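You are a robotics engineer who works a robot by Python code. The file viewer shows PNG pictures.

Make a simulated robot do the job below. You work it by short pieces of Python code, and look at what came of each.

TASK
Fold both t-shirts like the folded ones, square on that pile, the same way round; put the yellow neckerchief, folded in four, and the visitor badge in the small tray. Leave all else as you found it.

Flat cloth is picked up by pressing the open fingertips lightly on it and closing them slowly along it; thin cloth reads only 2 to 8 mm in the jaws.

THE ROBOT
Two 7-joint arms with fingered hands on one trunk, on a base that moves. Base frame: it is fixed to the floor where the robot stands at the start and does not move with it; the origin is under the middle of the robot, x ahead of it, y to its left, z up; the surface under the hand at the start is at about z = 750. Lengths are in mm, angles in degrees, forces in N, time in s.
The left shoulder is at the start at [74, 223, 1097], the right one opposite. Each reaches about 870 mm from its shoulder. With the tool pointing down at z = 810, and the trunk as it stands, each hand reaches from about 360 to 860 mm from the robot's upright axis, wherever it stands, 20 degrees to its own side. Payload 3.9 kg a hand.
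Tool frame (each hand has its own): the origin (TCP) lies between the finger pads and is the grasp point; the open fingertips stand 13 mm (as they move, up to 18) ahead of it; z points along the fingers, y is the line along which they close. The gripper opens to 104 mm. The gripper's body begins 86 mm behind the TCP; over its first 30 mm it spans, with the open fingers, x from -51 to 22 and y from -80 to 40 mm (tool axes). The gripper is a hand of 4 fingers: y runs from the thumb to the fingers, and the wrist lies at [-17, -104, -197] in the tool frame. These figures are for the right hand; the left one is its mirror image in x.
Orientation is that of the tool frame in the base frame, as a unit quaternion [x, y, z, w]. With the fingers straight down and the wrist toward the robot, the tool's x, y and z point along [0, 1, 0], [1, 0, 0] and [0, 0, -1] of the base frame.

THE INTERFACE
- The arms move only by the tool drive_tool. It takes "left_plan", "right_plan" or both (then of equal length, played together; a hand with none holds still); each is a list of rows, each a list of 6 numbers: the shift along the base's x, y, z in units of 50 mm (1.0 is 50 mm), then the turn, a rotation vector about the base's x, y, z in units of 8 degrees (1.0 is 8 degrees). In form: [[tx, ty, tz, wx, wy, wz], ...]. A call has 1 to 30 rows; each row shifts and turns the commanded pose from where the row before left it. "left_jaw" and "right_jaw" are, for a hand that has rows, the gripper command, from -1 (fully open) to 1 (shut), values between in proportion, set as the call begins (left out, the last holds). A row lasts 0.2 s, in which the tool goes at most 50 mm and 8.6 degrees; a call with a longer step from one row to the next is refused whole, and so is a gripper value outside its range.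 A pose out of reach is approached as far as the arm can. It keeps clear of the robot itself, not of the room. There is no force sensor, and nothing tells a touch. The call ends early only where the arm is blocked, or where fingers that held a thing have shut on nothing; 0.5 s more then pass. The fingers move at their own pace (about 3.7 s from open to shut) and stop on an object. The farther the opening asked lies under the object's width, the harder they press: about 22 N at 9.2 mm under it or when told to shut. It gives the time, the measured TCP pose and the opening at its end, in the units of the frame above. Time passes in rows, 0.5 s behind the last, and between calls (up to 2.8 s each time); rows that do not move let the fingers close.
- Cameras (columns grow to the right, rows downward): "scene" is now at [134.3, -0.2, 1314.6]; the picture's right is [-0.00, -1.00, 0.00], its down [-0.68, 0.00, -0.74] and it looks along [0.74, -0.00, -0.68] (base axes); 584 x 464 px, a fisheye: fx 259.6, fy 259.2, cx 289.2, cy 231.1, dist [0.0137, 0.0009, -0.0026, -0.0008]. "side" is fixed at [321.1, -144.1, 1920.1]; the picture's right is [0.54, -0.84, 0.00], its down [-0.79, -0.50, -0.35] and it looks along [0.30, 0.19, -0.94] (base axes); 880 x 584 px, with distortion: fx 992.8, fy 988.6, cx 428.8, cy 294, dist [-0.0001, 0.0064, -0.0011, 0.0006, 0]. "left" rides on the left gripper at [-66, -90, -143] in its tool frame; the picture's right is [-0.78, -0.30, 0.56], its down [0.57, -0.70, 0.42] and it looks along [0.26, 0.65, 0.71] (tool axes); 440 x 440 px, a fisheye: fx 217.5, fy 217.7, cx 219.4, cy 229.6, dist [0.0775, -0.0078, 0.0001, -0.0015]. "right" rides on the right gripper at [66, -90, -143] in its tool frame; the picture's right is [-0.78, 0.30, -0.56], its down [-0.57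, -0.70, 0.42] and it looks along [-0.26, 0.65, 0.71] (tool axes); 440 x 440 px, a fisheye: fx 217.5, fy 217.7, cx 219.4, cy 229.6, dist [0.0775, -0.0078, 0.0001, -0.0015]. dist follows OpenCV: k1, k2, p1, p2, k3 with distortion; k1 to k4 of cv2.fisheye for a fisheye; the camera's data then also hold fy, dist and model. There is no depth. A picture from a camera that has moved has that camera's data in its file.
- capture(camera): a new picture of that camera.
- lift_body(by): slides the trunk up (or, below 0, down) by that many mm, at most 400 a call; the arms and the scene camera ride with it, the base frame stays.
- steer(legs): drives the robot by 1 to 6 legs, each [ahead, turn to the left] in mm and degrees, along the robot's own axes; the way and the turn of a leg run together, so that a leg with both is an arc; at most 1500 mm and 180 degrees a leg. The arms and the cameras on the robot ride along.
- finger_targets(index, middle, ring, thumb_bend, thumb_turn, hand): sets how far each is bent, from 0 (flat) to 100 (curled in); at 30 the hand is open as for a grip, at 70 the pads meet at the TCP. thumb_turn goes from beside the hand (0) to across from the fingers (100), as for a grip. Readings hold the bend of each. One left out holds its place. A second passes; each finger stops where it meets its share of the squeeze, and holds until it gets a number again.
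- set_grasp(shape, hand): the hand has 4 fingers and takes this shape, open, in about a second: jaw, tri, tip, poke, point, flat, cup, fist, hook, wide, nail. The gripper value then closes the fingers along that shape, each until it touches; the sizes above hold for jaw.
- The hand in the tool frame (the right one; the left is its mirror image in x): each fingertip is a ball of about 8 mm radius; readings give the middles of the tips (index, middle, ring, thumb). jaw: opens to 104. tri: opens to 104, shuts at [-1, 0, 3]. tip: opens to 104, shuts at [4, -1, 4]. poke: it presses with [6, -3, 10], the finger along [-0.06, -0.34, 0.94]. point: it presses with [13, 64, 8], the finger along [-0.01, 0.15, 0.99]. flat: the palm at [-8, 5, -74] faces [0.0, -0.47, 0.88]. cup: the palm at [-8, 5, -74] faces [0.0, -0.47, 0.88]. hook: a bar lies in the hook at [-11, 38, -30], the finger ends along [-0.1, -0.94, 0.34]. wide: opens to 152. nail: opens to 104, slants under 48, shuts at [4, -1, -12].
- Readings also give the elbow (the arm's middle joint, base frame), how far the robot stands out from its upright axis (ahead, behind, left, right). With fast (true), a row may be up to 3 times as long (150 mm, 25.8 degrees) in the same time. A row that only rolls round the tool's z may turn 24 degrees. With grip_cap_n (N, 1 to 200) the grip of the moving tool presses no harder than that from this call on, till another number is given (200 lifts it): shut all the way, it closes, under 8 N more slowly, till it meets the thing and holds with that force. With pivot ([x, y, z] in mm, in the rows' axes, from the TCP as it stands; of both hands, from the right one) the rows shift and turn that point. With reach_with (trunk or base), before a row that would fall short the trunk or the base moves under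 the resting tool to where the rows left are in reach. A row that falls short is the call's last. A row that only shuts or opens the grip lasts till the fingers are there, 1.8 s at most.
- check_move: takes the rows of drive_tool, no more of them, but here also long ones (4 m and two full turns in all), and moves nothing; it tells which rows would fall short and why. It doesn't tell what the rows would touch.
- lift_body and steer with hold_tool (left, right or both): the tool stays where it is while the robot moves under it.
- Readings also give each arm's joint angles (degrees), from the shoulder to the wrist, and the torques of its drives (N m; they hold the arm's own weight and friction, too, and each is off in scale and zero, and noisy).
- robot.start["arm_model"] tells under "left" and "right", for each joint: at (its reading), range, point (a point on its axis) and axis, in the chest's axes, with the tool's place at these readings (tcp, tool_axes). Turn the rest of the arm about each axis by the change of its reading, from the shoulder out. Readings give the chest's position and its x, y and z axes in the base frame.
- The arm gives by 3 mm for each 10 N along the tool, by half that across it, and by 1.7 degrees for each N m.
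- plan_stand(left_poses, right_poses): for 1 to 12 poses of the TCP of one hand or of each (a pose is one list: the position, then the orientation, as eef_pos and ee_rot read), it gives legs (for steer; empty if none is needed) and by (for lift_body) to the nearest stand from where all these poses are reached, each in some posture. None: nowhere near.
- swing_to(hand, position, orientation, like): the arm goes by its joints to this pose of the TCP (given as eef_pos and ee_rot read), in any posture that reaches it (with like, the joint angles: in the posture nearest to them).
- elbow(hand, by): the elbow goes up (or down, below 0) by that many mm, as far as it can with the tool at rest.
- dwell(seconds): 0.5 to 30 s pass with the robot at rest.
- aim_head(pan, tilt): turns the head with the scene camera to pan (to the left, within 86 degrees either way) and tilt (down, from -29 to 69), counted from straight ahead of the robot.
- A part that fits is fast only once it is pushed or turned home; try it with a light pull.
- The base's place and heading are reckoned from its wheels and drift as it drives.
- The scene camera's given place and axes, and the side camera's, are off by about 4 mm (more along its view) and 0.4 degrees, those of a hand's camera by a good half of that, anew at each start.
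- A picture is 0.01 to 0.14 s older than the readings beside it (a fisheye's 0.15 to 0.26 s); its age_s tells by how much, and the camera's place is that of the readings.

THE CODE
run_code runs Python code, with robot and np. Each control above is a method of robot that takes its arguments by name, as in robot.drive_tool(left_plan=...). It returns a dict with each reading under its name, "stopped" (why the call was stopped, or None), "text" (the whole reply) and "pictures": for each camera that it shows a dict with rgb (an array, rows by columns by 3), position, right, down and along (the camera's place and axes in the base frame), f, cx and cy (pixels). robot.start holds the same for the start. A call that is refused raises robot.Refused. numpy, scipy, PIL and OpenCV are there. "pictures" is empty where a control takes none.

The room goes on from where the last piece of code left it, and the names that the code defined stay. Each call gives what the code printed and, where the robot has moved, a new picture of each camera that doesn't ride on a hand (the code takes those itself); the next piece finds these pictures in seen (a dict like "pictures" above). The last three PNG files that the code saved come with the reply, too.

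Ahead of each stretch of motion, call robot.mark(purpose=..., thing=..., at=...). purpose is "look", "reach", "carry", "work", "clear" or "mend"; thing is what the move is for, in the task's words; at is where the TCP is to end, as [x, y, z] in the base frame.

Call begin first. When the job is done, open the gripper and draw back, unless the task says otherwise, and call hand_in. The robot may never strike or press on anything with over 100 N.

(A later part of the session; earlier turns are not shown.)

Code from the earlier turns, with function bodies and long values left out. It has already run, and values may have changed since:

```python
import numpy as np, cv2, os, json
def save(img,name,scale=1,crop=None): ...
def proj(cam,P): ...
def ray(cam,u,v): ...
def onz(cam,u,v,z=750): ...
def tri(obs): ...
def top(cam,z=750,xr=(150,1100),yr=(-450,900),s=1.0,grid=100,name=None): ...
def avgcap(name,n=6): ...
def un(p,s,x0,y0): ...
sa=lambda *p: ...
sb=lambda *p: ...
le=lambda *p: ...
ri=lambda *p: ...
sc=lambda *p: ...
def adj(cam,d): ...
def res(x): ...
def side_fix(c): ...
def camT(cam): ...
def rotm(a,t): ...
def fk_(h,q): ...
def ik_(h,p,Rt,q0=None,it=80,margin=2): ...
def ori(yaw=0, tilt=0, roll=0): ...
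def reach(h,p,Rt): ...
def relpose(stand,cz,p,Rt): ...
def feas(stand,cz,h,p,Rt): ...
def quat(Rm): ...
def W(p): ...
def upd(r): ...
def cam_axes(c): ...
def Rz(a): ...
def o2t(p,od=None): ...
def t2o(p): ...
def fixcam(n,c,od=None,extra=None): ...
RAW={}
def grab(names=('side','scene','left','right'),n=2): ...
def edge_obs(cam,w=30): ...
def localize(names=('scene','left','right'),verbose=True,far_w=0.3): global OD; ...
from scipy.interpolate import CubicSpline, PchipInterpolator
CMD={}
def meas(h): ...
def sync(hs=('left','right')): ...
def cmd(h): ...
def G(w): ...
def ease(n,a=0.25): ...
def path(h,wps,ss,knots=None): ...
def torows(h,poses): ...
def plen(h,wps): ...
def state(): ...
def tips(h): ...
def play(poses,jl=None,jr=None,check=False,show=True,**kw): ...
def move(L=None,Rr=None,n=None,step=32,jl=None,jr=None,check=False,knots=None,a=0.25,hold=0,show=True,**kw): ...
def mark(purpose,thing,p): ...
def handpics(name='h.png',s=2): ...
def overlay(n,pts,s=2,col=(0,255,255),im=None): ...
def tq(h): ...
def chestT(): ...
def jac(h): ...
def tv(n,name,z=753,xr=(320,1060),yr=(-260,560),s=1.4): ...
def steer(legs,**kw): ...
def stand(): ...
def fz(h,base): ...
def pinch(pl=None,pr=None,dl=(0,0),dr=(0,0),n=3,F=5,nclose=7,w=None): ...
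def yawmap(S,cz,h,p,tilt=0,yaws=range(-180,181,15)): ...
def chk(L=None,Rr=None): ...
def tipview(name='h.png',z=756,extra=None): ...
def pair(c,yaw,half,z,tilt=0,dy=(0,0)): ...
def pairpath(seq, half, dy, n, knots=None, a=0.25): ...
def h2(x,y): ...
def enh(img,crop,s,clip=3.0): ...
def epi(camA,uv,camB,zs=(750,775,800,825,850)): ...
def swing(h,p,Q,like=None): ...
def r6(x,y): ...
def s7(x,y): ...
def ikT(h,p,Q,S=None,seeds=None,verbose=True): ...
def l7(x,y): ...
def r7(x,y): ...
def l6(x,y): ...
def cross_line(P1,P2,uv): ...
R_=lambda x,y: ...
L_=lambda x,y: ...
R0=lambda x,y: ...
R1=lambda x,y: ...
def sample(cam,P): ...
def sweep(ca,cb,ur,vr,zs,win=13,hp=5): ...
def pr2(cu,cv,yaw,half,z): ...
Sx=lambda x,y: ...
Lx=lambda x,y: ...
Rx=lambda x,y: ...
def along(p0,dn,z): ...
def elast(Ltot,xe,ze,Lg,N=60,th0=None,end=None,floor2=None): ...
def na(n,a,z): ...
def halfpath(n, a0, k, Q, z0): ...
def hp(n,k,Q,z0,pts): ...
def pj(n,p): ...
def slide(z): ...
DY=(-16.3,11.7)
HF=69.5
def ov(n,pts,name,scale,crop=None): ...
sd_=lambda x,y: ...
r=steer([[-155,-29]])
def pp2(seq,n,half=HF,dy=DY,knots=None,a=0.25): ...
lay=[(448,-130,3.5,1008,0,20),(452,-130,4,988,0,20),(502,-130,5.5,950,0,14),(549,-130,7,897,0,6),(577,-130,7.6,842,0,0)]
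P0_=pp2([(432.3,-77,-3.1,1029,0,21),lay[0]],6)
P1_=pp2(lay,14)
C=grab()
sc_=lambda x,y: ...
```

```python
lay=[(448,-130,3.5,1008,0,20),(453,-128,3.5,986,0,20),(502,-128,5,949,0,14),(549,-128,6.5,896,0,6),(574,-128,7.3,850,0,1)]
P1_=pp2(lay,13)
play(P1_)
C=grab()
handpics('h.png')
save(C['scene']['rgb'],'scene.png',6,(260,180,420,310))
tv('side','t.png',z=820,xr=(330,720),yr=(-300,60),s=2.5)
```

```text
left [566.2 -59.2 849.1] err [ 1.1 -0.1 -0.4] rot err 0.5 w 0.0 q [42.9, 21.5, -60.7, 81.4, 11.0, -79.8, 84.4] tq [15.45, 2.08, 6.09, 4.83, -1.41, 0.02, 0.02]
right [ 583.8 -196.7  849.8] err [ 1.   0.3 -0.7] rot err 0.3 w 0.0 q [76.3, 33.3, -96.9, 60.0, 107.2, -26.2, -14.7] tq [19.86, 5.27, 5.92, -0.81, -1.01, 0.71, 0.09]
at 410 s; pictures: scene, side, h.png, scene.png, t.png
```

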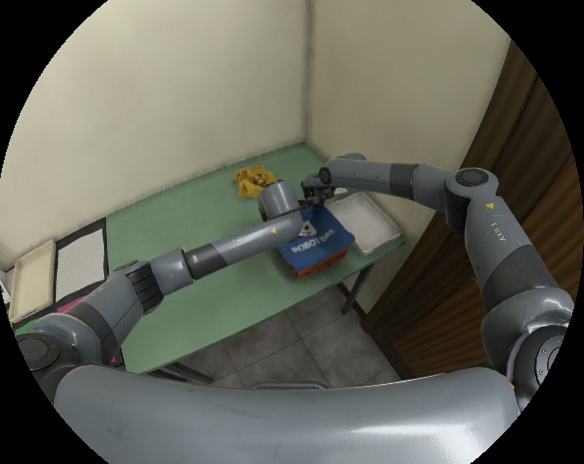

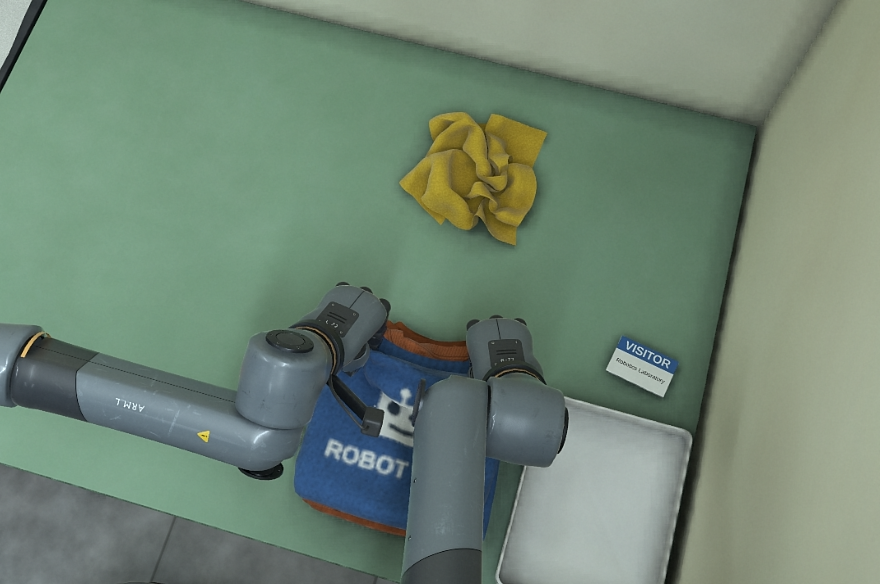

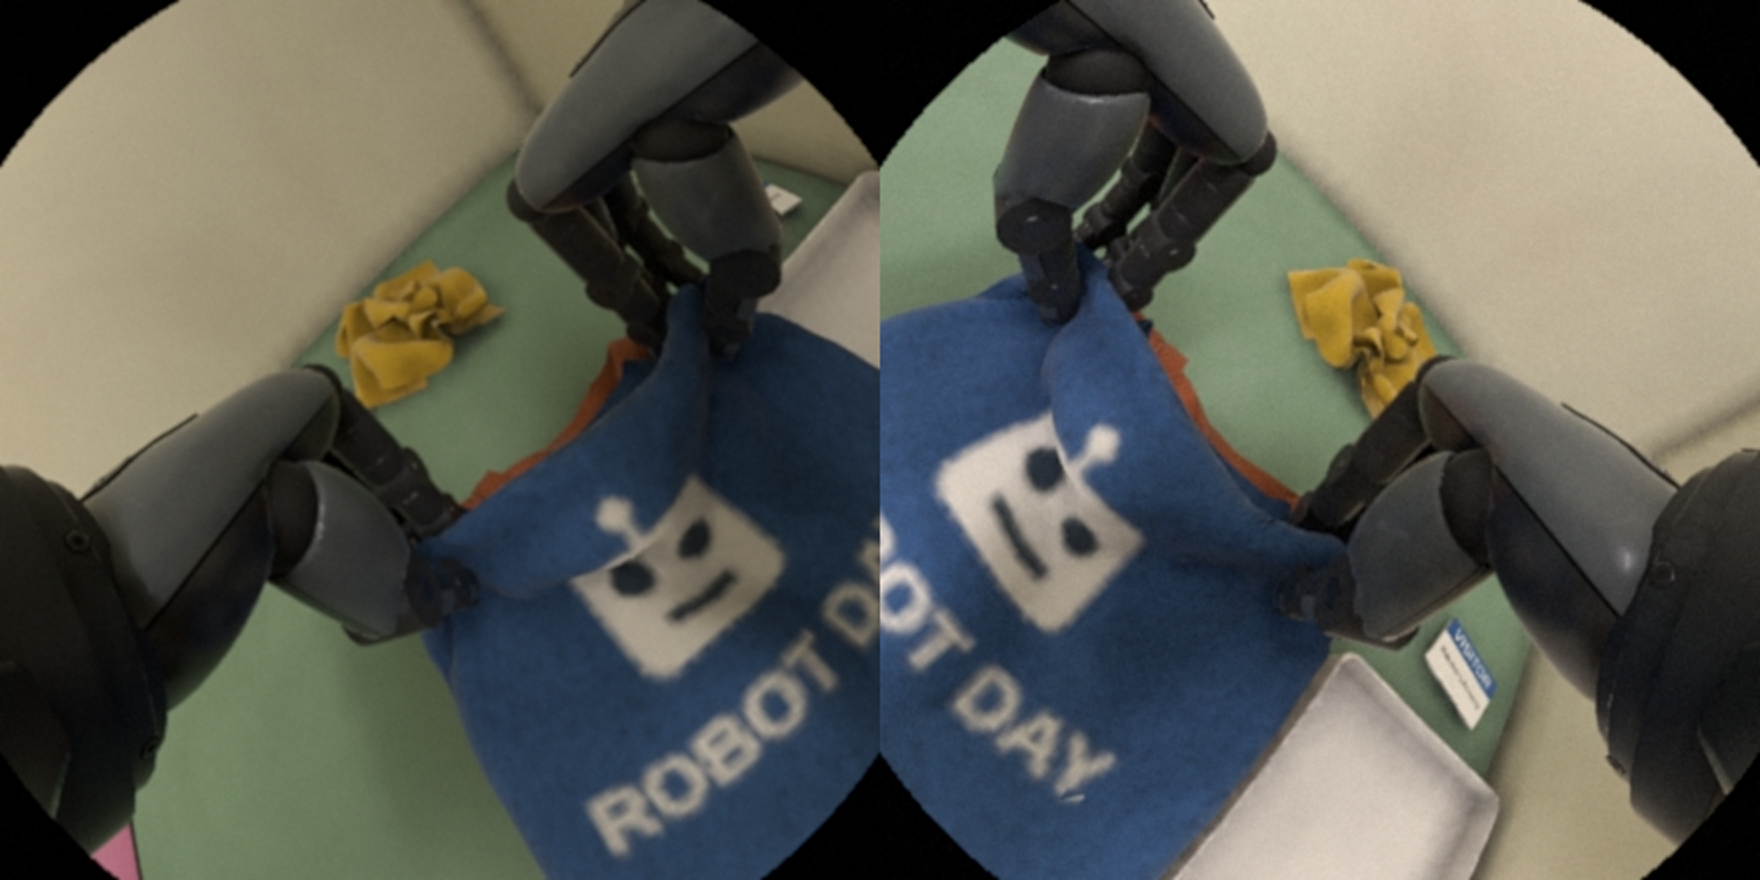

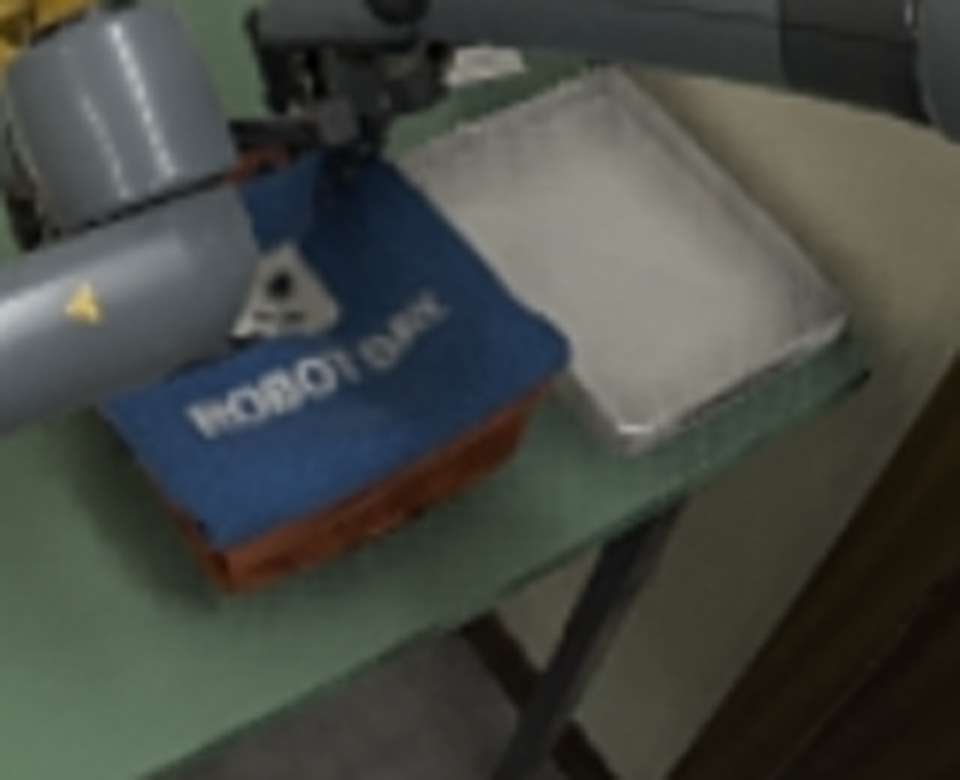

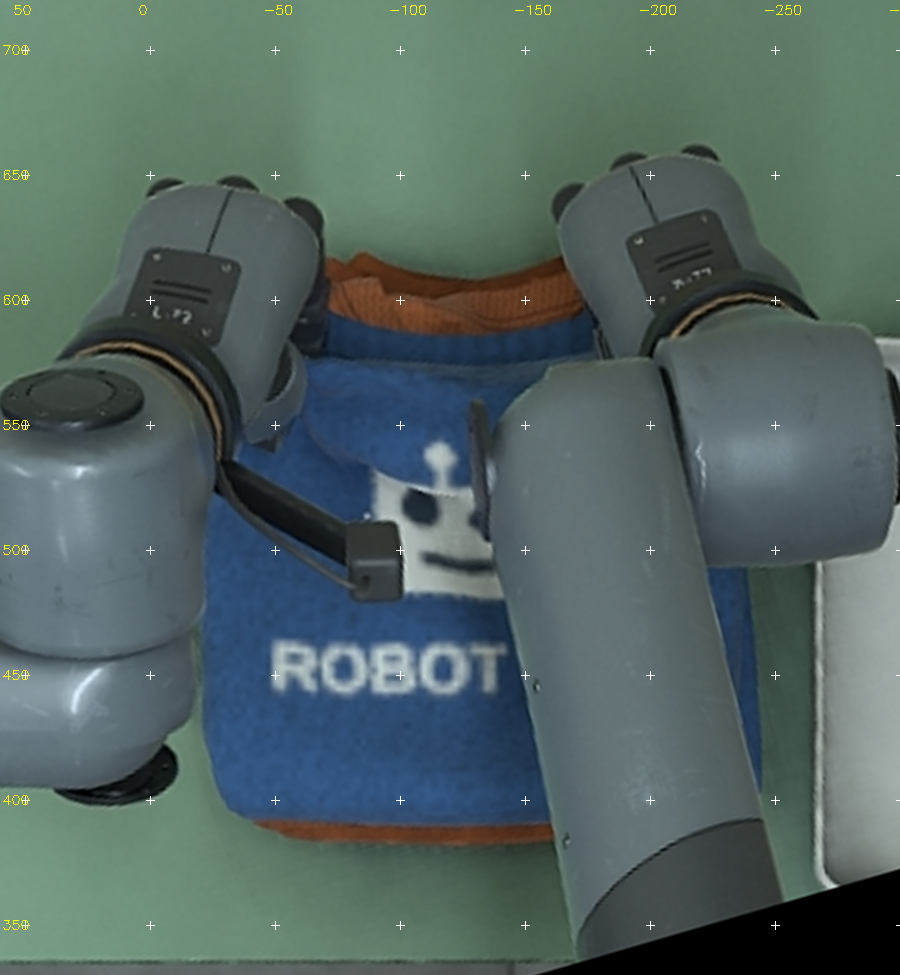

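```python
P2_=pp2([(574,-128,7.3,850,0,1),(578,-128,7.3,838,0,1),(579,-128,7.3,828,0,1)],4)
play(P2_)
C=grab()
handpics('h.png')
```

```text
left [571.1 -59.1 828.7] err [ 1.  -0.   1.2] rot err 0.5 w 0.0 q [43.1, 20.8, -62.6, 77.5, 11.0, -76.3, 85.6] tq [14.71, 1.02, 5.42, 4.0, -0.96, -0.04, -0.03]
right [ 588.9 -196.3  829.9] err [1.1 0.7 1.4] rot err 0.3 w 0.0 q [73.2, 29.0, -93.7, 52.8, 108.1, -27.6, -19.7] tq [16.96, 4.06, 4.82, -0.58, -0.9, 0.39, 0.04]
at 414 s; pictures: scene, side, h.png
```

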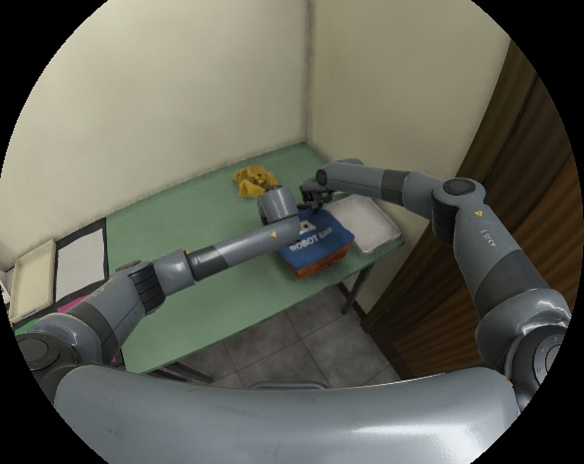

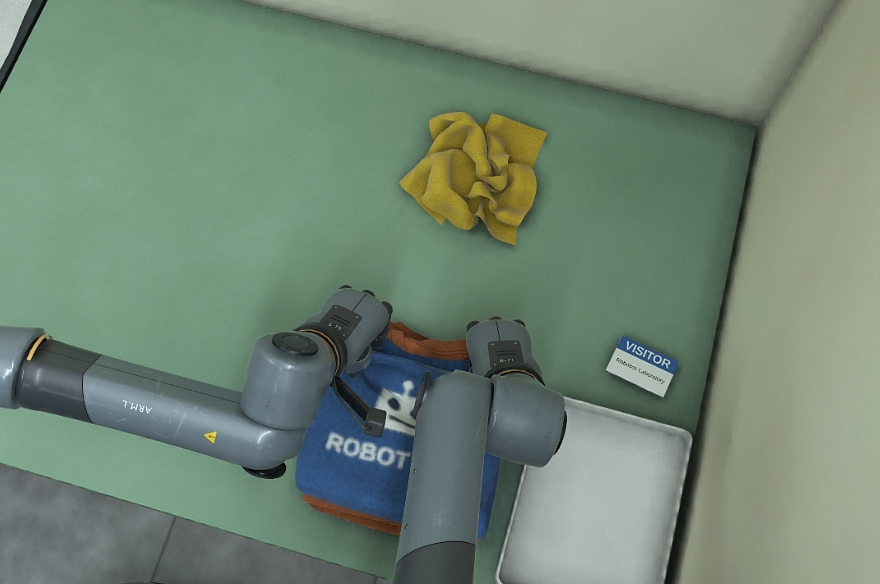

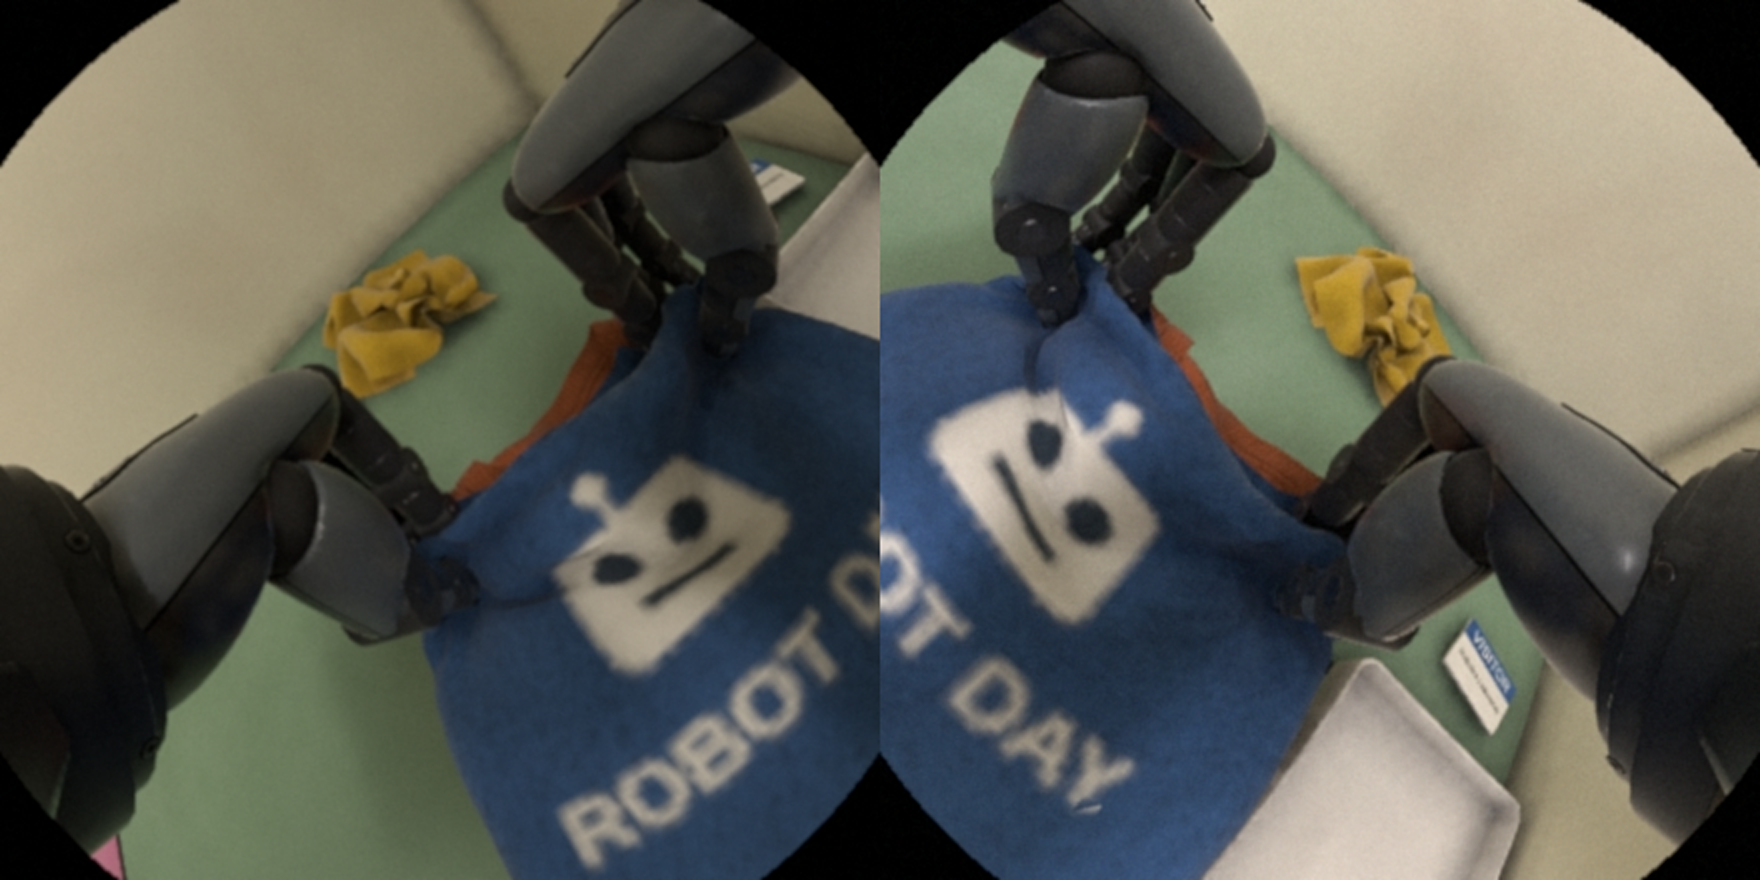

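```python
mark('clear','blue t-shirt',(594,-127,829))
P2_=pp2([(579,-128,7.3,828,0,1),(594,-127,7.3,828.5,0,1)],12,a=0.15)
play(P2_,jl=G(62),jr=G(64))
C=grab()
handpics('h.png')
tv('side','t.png',z=820,xr=(330,720),yr=(-300,60),s=2.5)
```

```text
left [586.2 -57.4 827.3] err [ 1.   0.6 -0.7] rot err 0.5 w 38.2 q [43.9, 21.0, -61.9, 75.3, 11.9, -74.6, 84.3] tq [16.86, 1.95, 6.2, 4.51, -1.33, 0.15, 0.03]
right [ 603.5 -195.7  828.2] err [ 0.7  0.2 -0.8] rot err 0.3 w 66.2 q [72.0, 23.5, -89.1, 43.4, 109.5, -31.4, -25.6] tq [19.18, 3.88, 5.25, 0.07, -0.75, 0.8, 0.11]
at 418 s; pictures: scene, side, h.png, t.png
```

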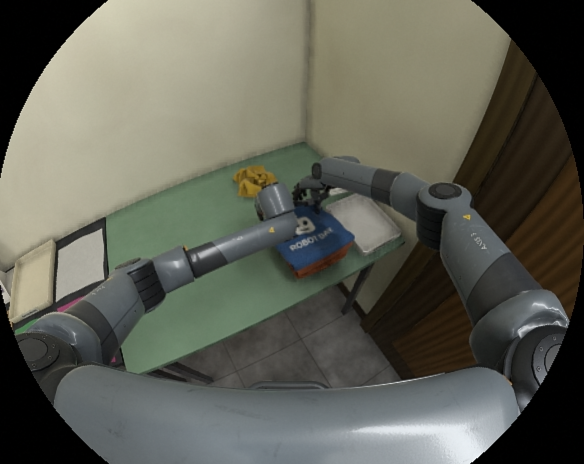

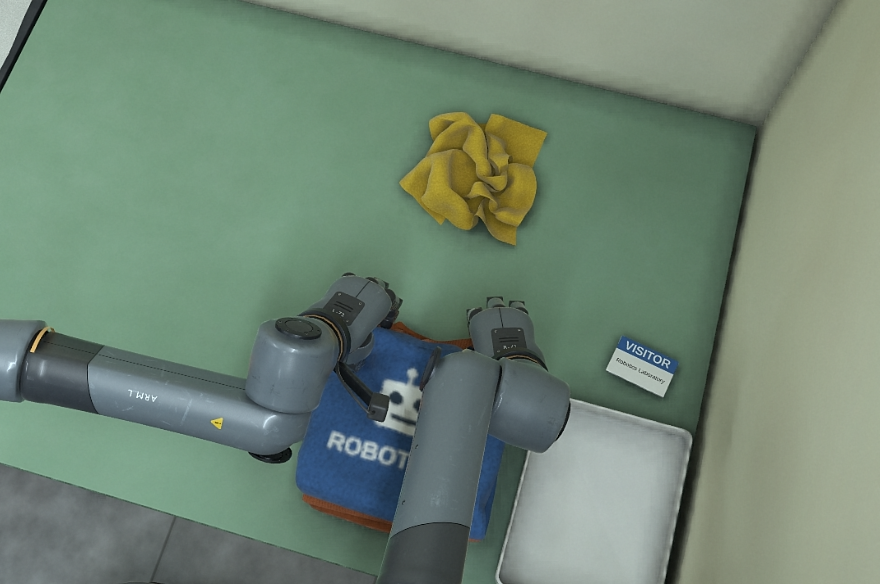

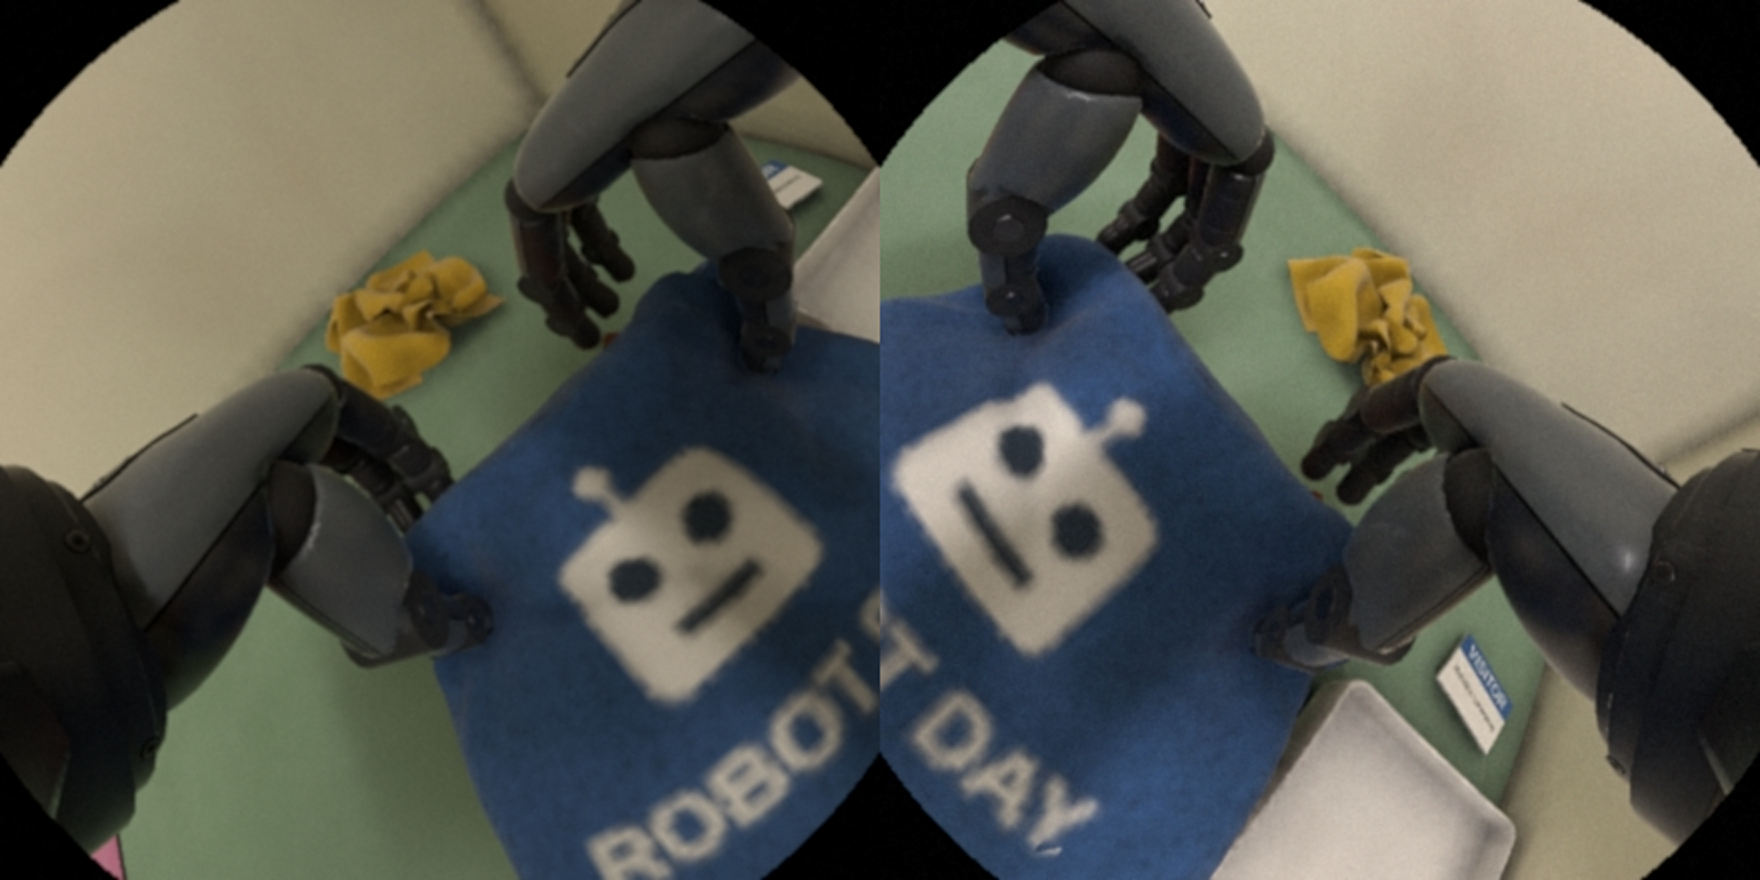

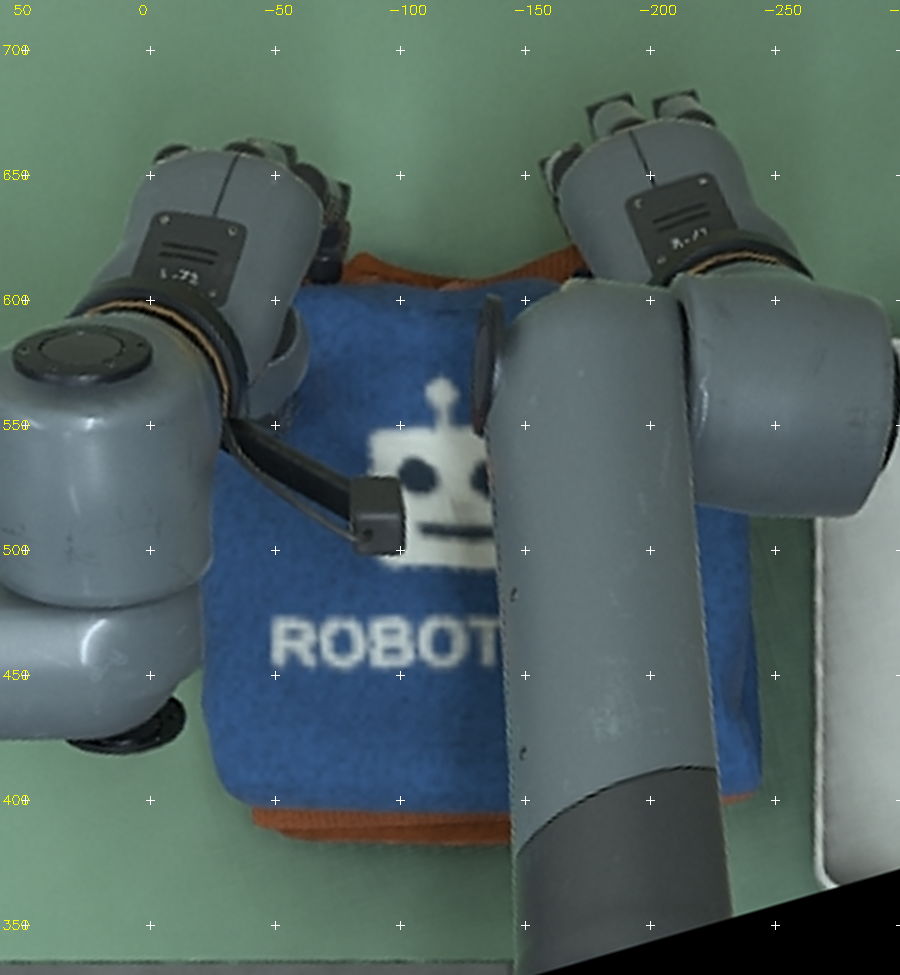

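```python
C=grab(n=3); state()
print(tips('left'));print(tips('right'))
save(np.hstack([enh(C['left']['rgb'],(170,120,350,300),1) if False else C['left']['rgb'][110:290,170:350],C['right']['rgb'][100:280,70:250]]),'h.png',5)
save(C['side']['rgb'],'s.png',6,(330,260,560,400))
```

```text
left [586.2 -57.4 827.3] err [ 1.   0.6 -0.7] rot err 0.5 w 38.2 q [43.9, 21.0, -61.9, 75.3, 11.9, -74.6, 84.3] tq [16.86, 1.95, 6.2, 4.51, -1.33, 0.15, 0.03]
right [ 603.5 -195.7  828.2] err [ 0.7  0.2 -0.8] rot err 0.3 w 66.2 q [72.0, 23.5, -89.1, 43.4, 109.5, -31.4, -25.6] tq [19.18, 3.88, 5.25, 0.07, -0.75, 0.8, 0.11]
[[609.71 -69.59 823.24]
 [612.81 -50.75 824.3 ]
 [610.62 -30.23 826.39]
 [557.16 -52.65 824.16]]
[[ 638.2  -173.23  823.9 ]
 [ 644.93 -193.44  824.77]
 [ 652.05 -214.16  826.73]
 [ 564.18 -209.21  825.22]]
at 418 s; pictures: h.png, s.png
```

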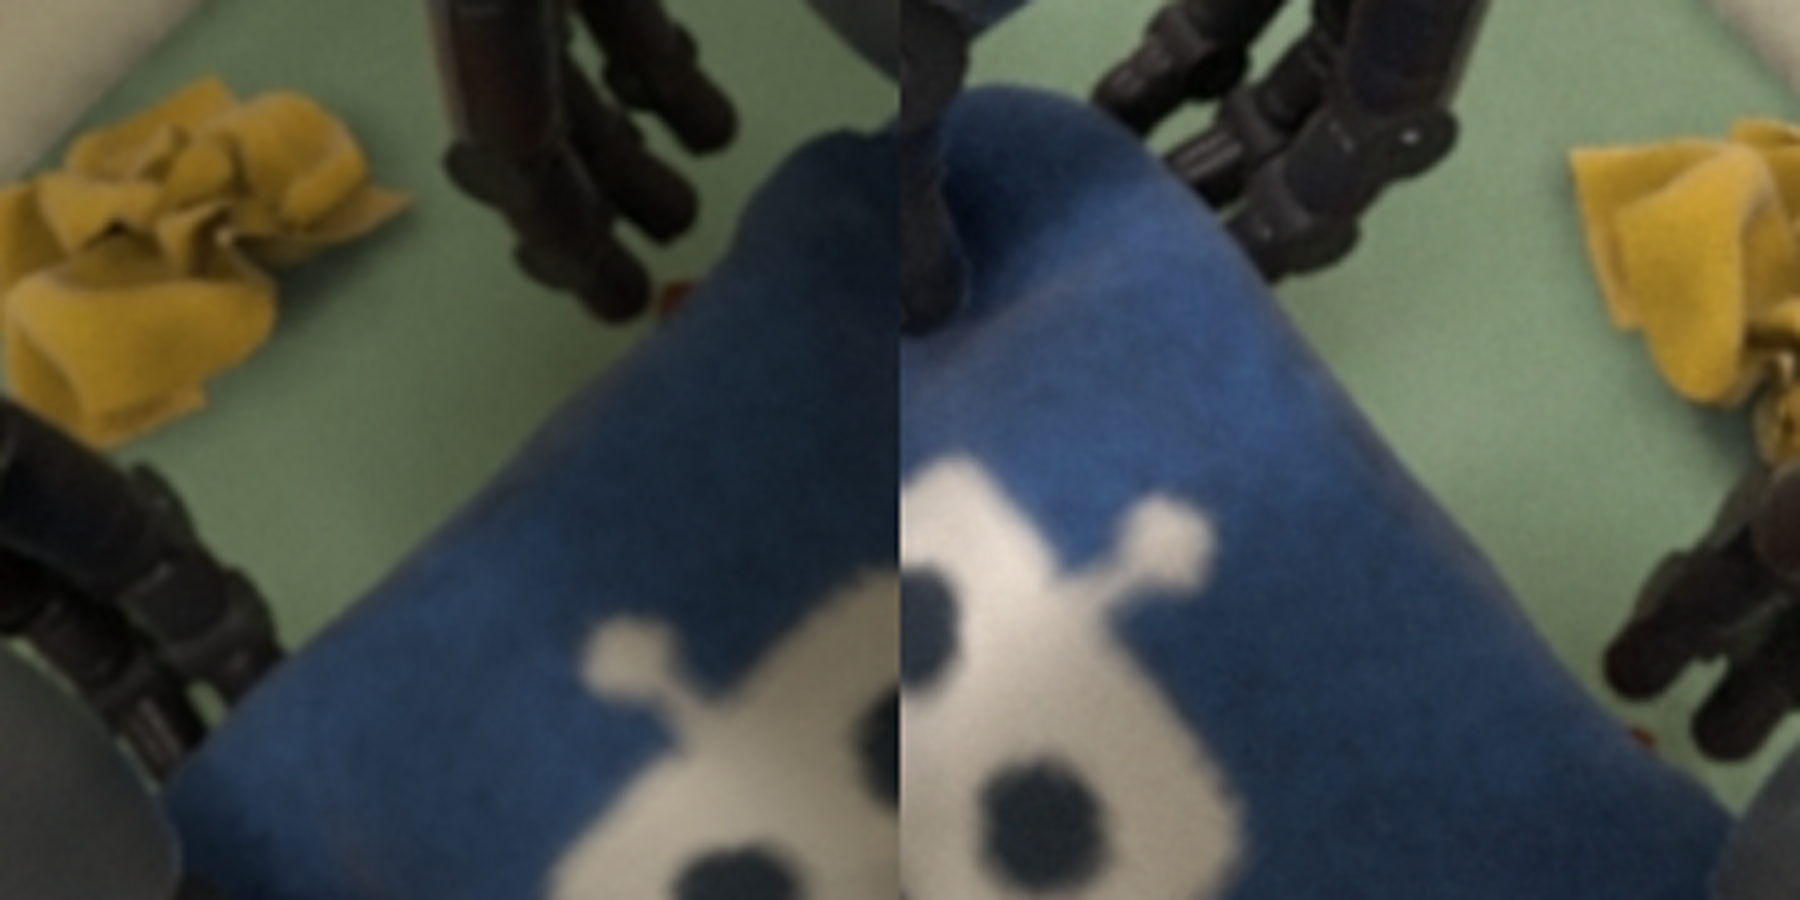

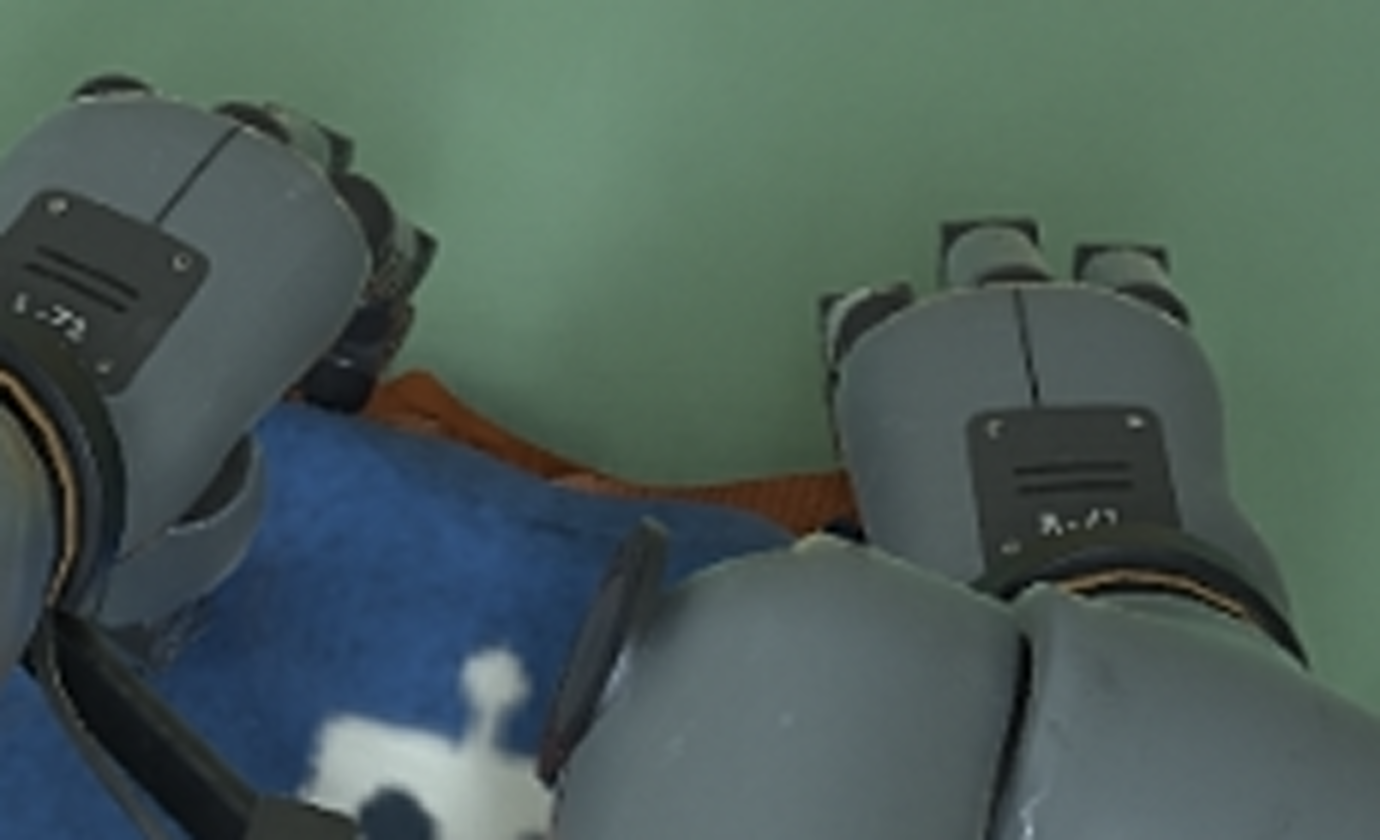

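```python
TH_=np.array([0,-40.,2])
def thumbpose(p,yaw,tilt):
    Q=ori(yaw,tilt); return (np.array(p,float)-Q@TH_,Q)
tl=lambda u,z: thumbpose((u,-62,z),-21,12)
tr=lambda u,z: thumbpose((u,-188,z),26,12)
print(tl(622,860)[0],tr(622,860)[0])
Lw=[((587,-58,858),ori(-10,2)),tl(622,858)]; Rw=[((604,-195,858),ori(20,2)),tr(622,858)]
print(chk(Lw+[tl(578,815),tl(635,810)],Rw+[tr(578,815),tr(635,810)]))
```

```text
[658.14 -75.87 870.27] [ 656.79 -171.03  870.27]
right hand would fall short: row 2, 4 (row 2: the arm is stretched; short by 9.0 mm and 2.0 degrees; the last pose is in reach with the trunk moved by -100.0 mm; with reach_with the robot looks for a place from which the rows are in reach)
False
at 418 s; pictures: scene, side
```

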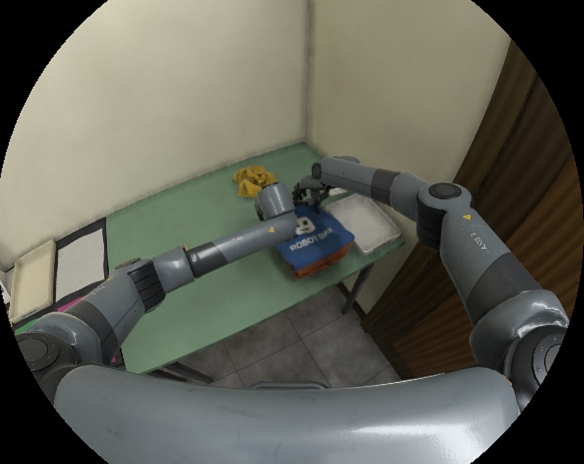

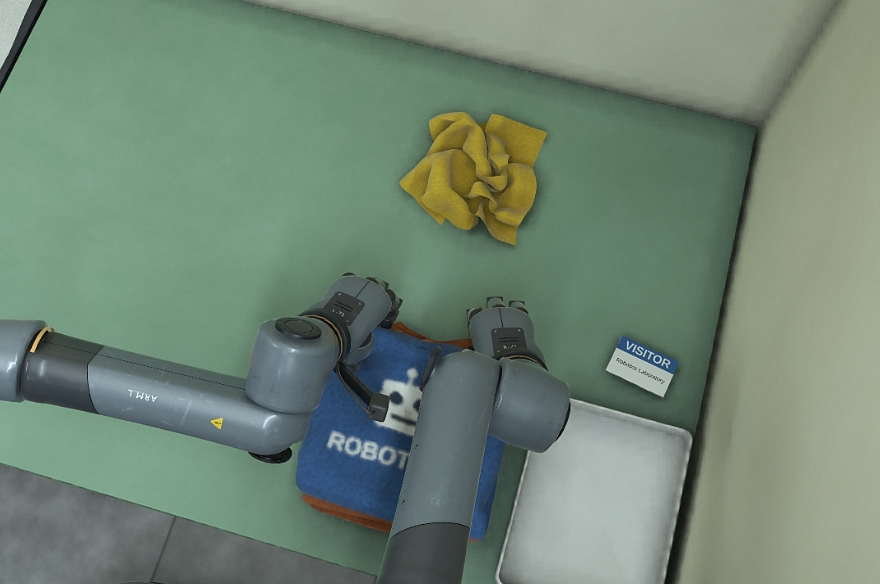

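```python
move(L=[((586,-58,845),None),((590,-58,866),ori(-12,0))],Rr=[((603,-196,846),None),((606,-194,866),ori(21,0))],n=4)
mark('mend','blue t-shirt collar',(658,-123,860))
r=steer([[137,14]],hold_tool='both'); print(r['stopped'])
C=grab(); localize(); C={n:fixcam(n,RAW[n]) for n in RAW}; sync(); print(stand()); state()
handpics('h.png')
save(C['scene']['rgb'],'scene.png',1.8)
```

```text
left [591.4 -58.3 865.2] err [ 1.4 -0.3 -0.8] rot err 0.3 w 59.0 q [45.2, 23.7, -59.6, 80.8, 14.4, -77.1, 80.0] tq [16.83, 1.72, 6.58, 4.5, -1.38, 0.09, 0.06]
right [ 607.1 -194.   864.4] err [ 1.1 -0.  -1.6] rot err 0.2 w 63.4 q [76.2, 27.7, -91.5, 49.6, 111.9, -32.6, -24.4] tq [19.76, 4.18, 5.92, -0.54, -0.72, 0.63, 0.03]
None
OD [  5.74   2.19 -16.18]
scene {'near': (61, 0.2), 'far': (65, 1.7), 'left': (34, -0.1), 'right': (11, -1.2)}
right {'right': (1, -9.4)}
[  46.1   187.9   -23.27 1248.7 ]
left [588.8 -58.1 865.4] err [0. 0. 0.] rot err 0.0 w 59.0 q [43.4, 20.7, -63.9, 87.8, 11.0, -81.4, 82.1] tq [14.93, 0.82, 6.55, 5.29, -1.42, 0.14, 0.06]
right [ 604.6 -194.5  865.3] err [0. 0. 0.] rot err 0.0 w 63.4 q [86.5, 47.8, -116.2, 83.8, 97.0, -11.6, 7.8] tq [17.82, 3.94, 6.85, -1.68, -0.83, 0.68, 0.06]
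at 421 s; pictures: scene, side, h.png, scene.png
```

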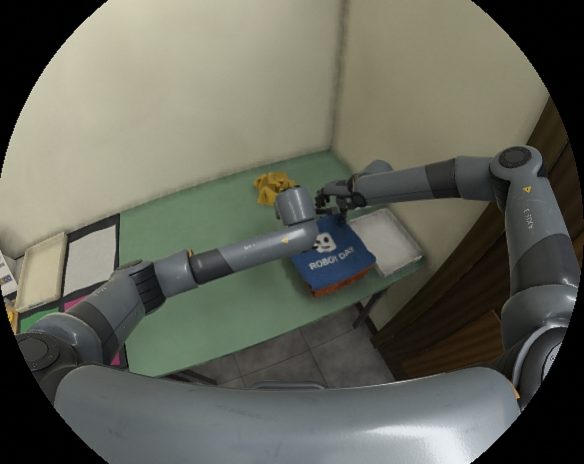

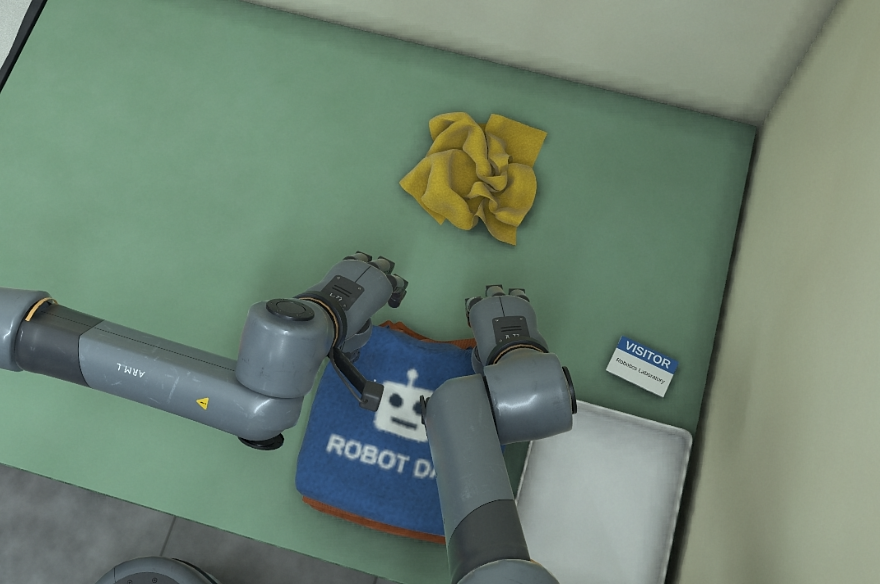

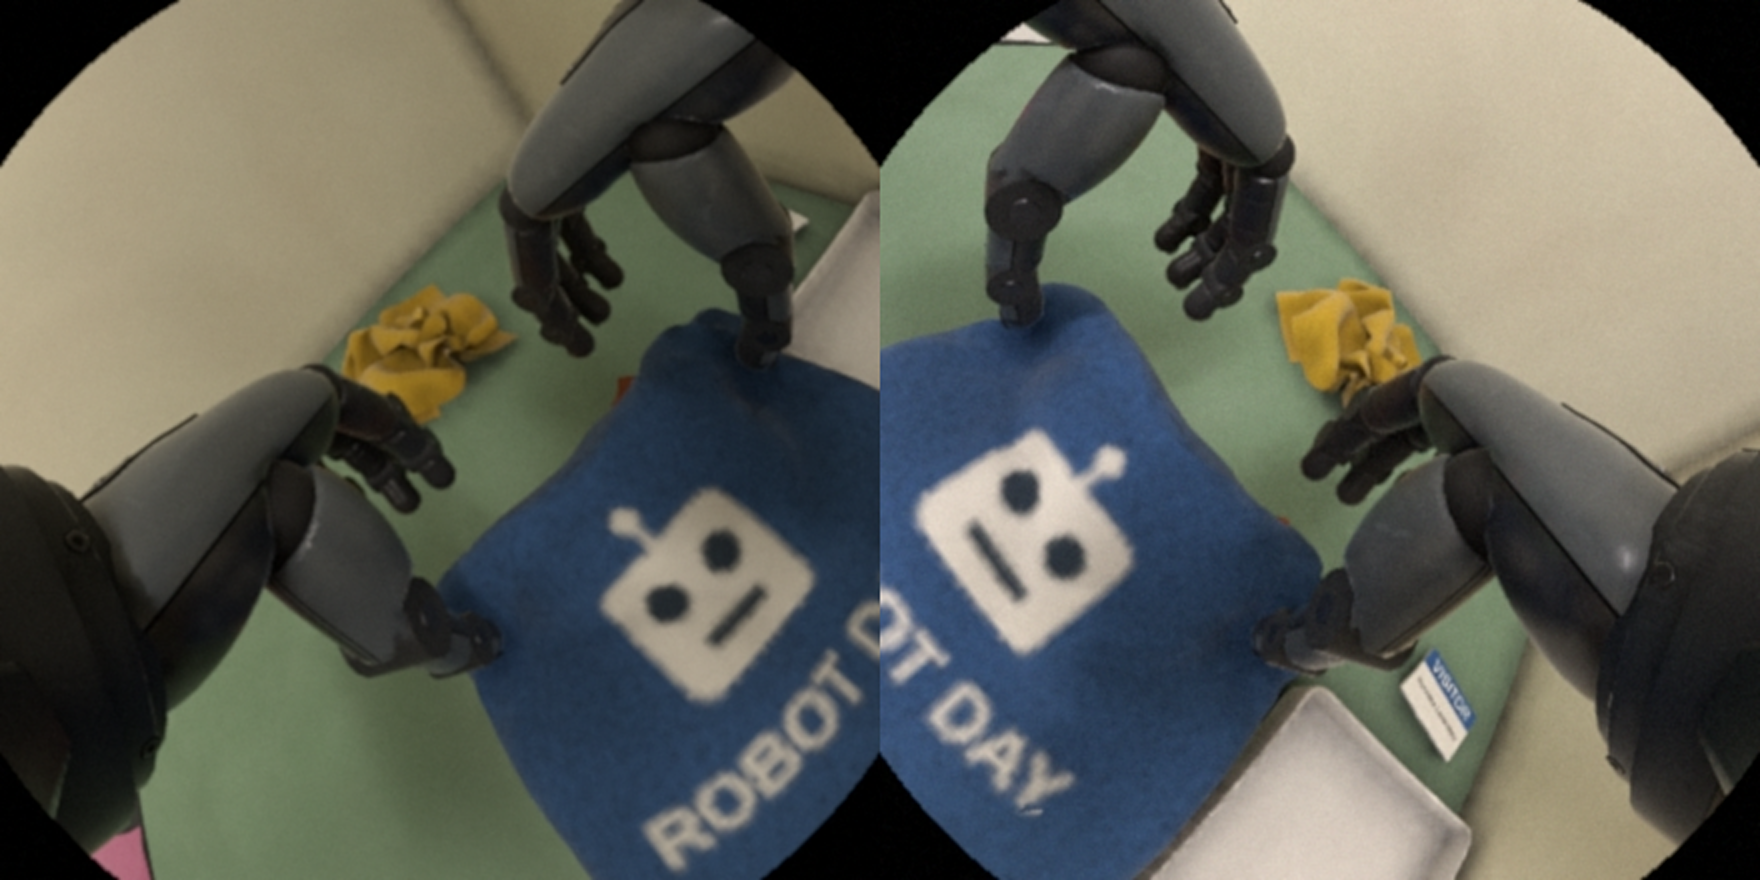

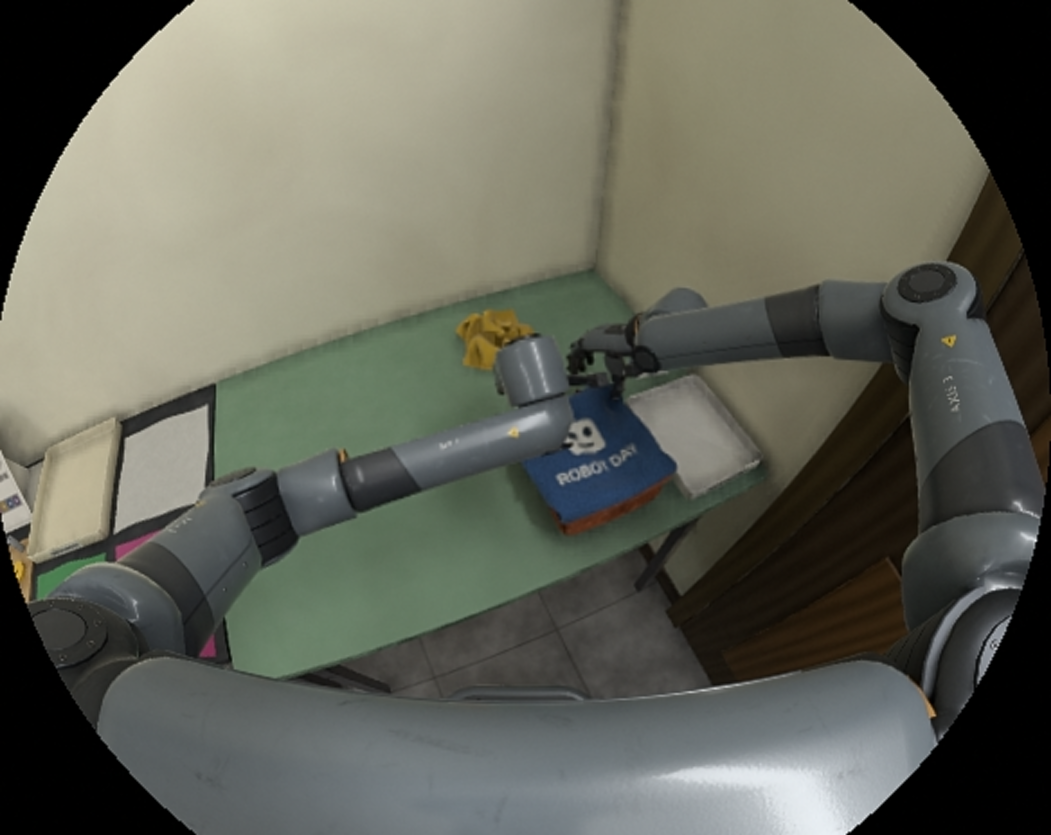

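```python
print([l for l in r['text'].split('\n') if not any(l.startswith(k) for k in ('left_','right_'))])
print('ball',tri([(C['left'],*h2(625,521)),(C['right'],*h2(1109,463))]), tri([(C['left'],*h2(625,521)),(C['right'],*h2(1109,463)),(C['side'],412,373)]))
print('eyeL',tri([(C['left'],*h2(667,604)),(C['right'],*h2(1020,493))]))
print('eyeR',tri([(C['left'],*h2(720,550)),(C['right'],*h2(1065,556))]))
print('R',tri([(C['left'],*h2(650,826)),(C['side'],331,436)]))
print('leftsh',tri([(C['left'],*h2(440,580)),(C['right'],*h2(1065,283))]))
print('rightsh',tri([(C['left'],*h2(705,311)),(C['right'],*h2(1321,570))]))
print(chk([tl(622,862),tl(578,815),tl(635,810)],[tr(622,862),tr(578,815),tr(635,810)]))
tv('side','t.png',z=830,xr=(480,680),yr=(-260,0),s=4)
tv('left','t1.png',z=832,xr=(480,680),yr=(-260,0),s=4)
tv('right','t2.png',z=832,xr=(480,680),yr=(-260,0),s=4)
```

```text
['time_s: 421.1', 'trunk travel left (down, up): [-702.0, 238.0]', 'robot x, y, heading: [-12.7, 187.4, -7.1]', 'stands out: [730.0, 240.0, 340.0, 430.0]', 'chest position: [-13.0, 189.6, 1248.7]', 'chest axes: [[0.9924, -0.1233, 0.0001], [0.1233, 0.9924, 0.0], [-0.0001, 0.0, 1.0]]', 'head pan, tilt: [-0.1, 52.0]', 'cut short: leg 1']
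ball (array([ 563.5 , -117.92,  837.31]), array([3.6, 3.6])) (array([ 559.67, -118.58,  842.74]), array([2.4, 5.2, 3. ]))
eyeL (array([ 528.38, -106.71,  826.83]), array([3.1, 3.1]))
eyeR (array([ 529.64, -137.63,  822.8 ]), array([3.3, 3.3]))
R (array([463.78, -52.27, 837.88]), array([0.8, 0.8]))
leftsh (array([581.26, -48.2 , 869.47]), array([0.1, 0.1]))
rightsh (array([ 588.91, -204.03,  869.33]), array([5.9, 5.9]))
every row is in reach
True
at 421 s; pictures: scene, side, t.png, t1.png, t2.png
```

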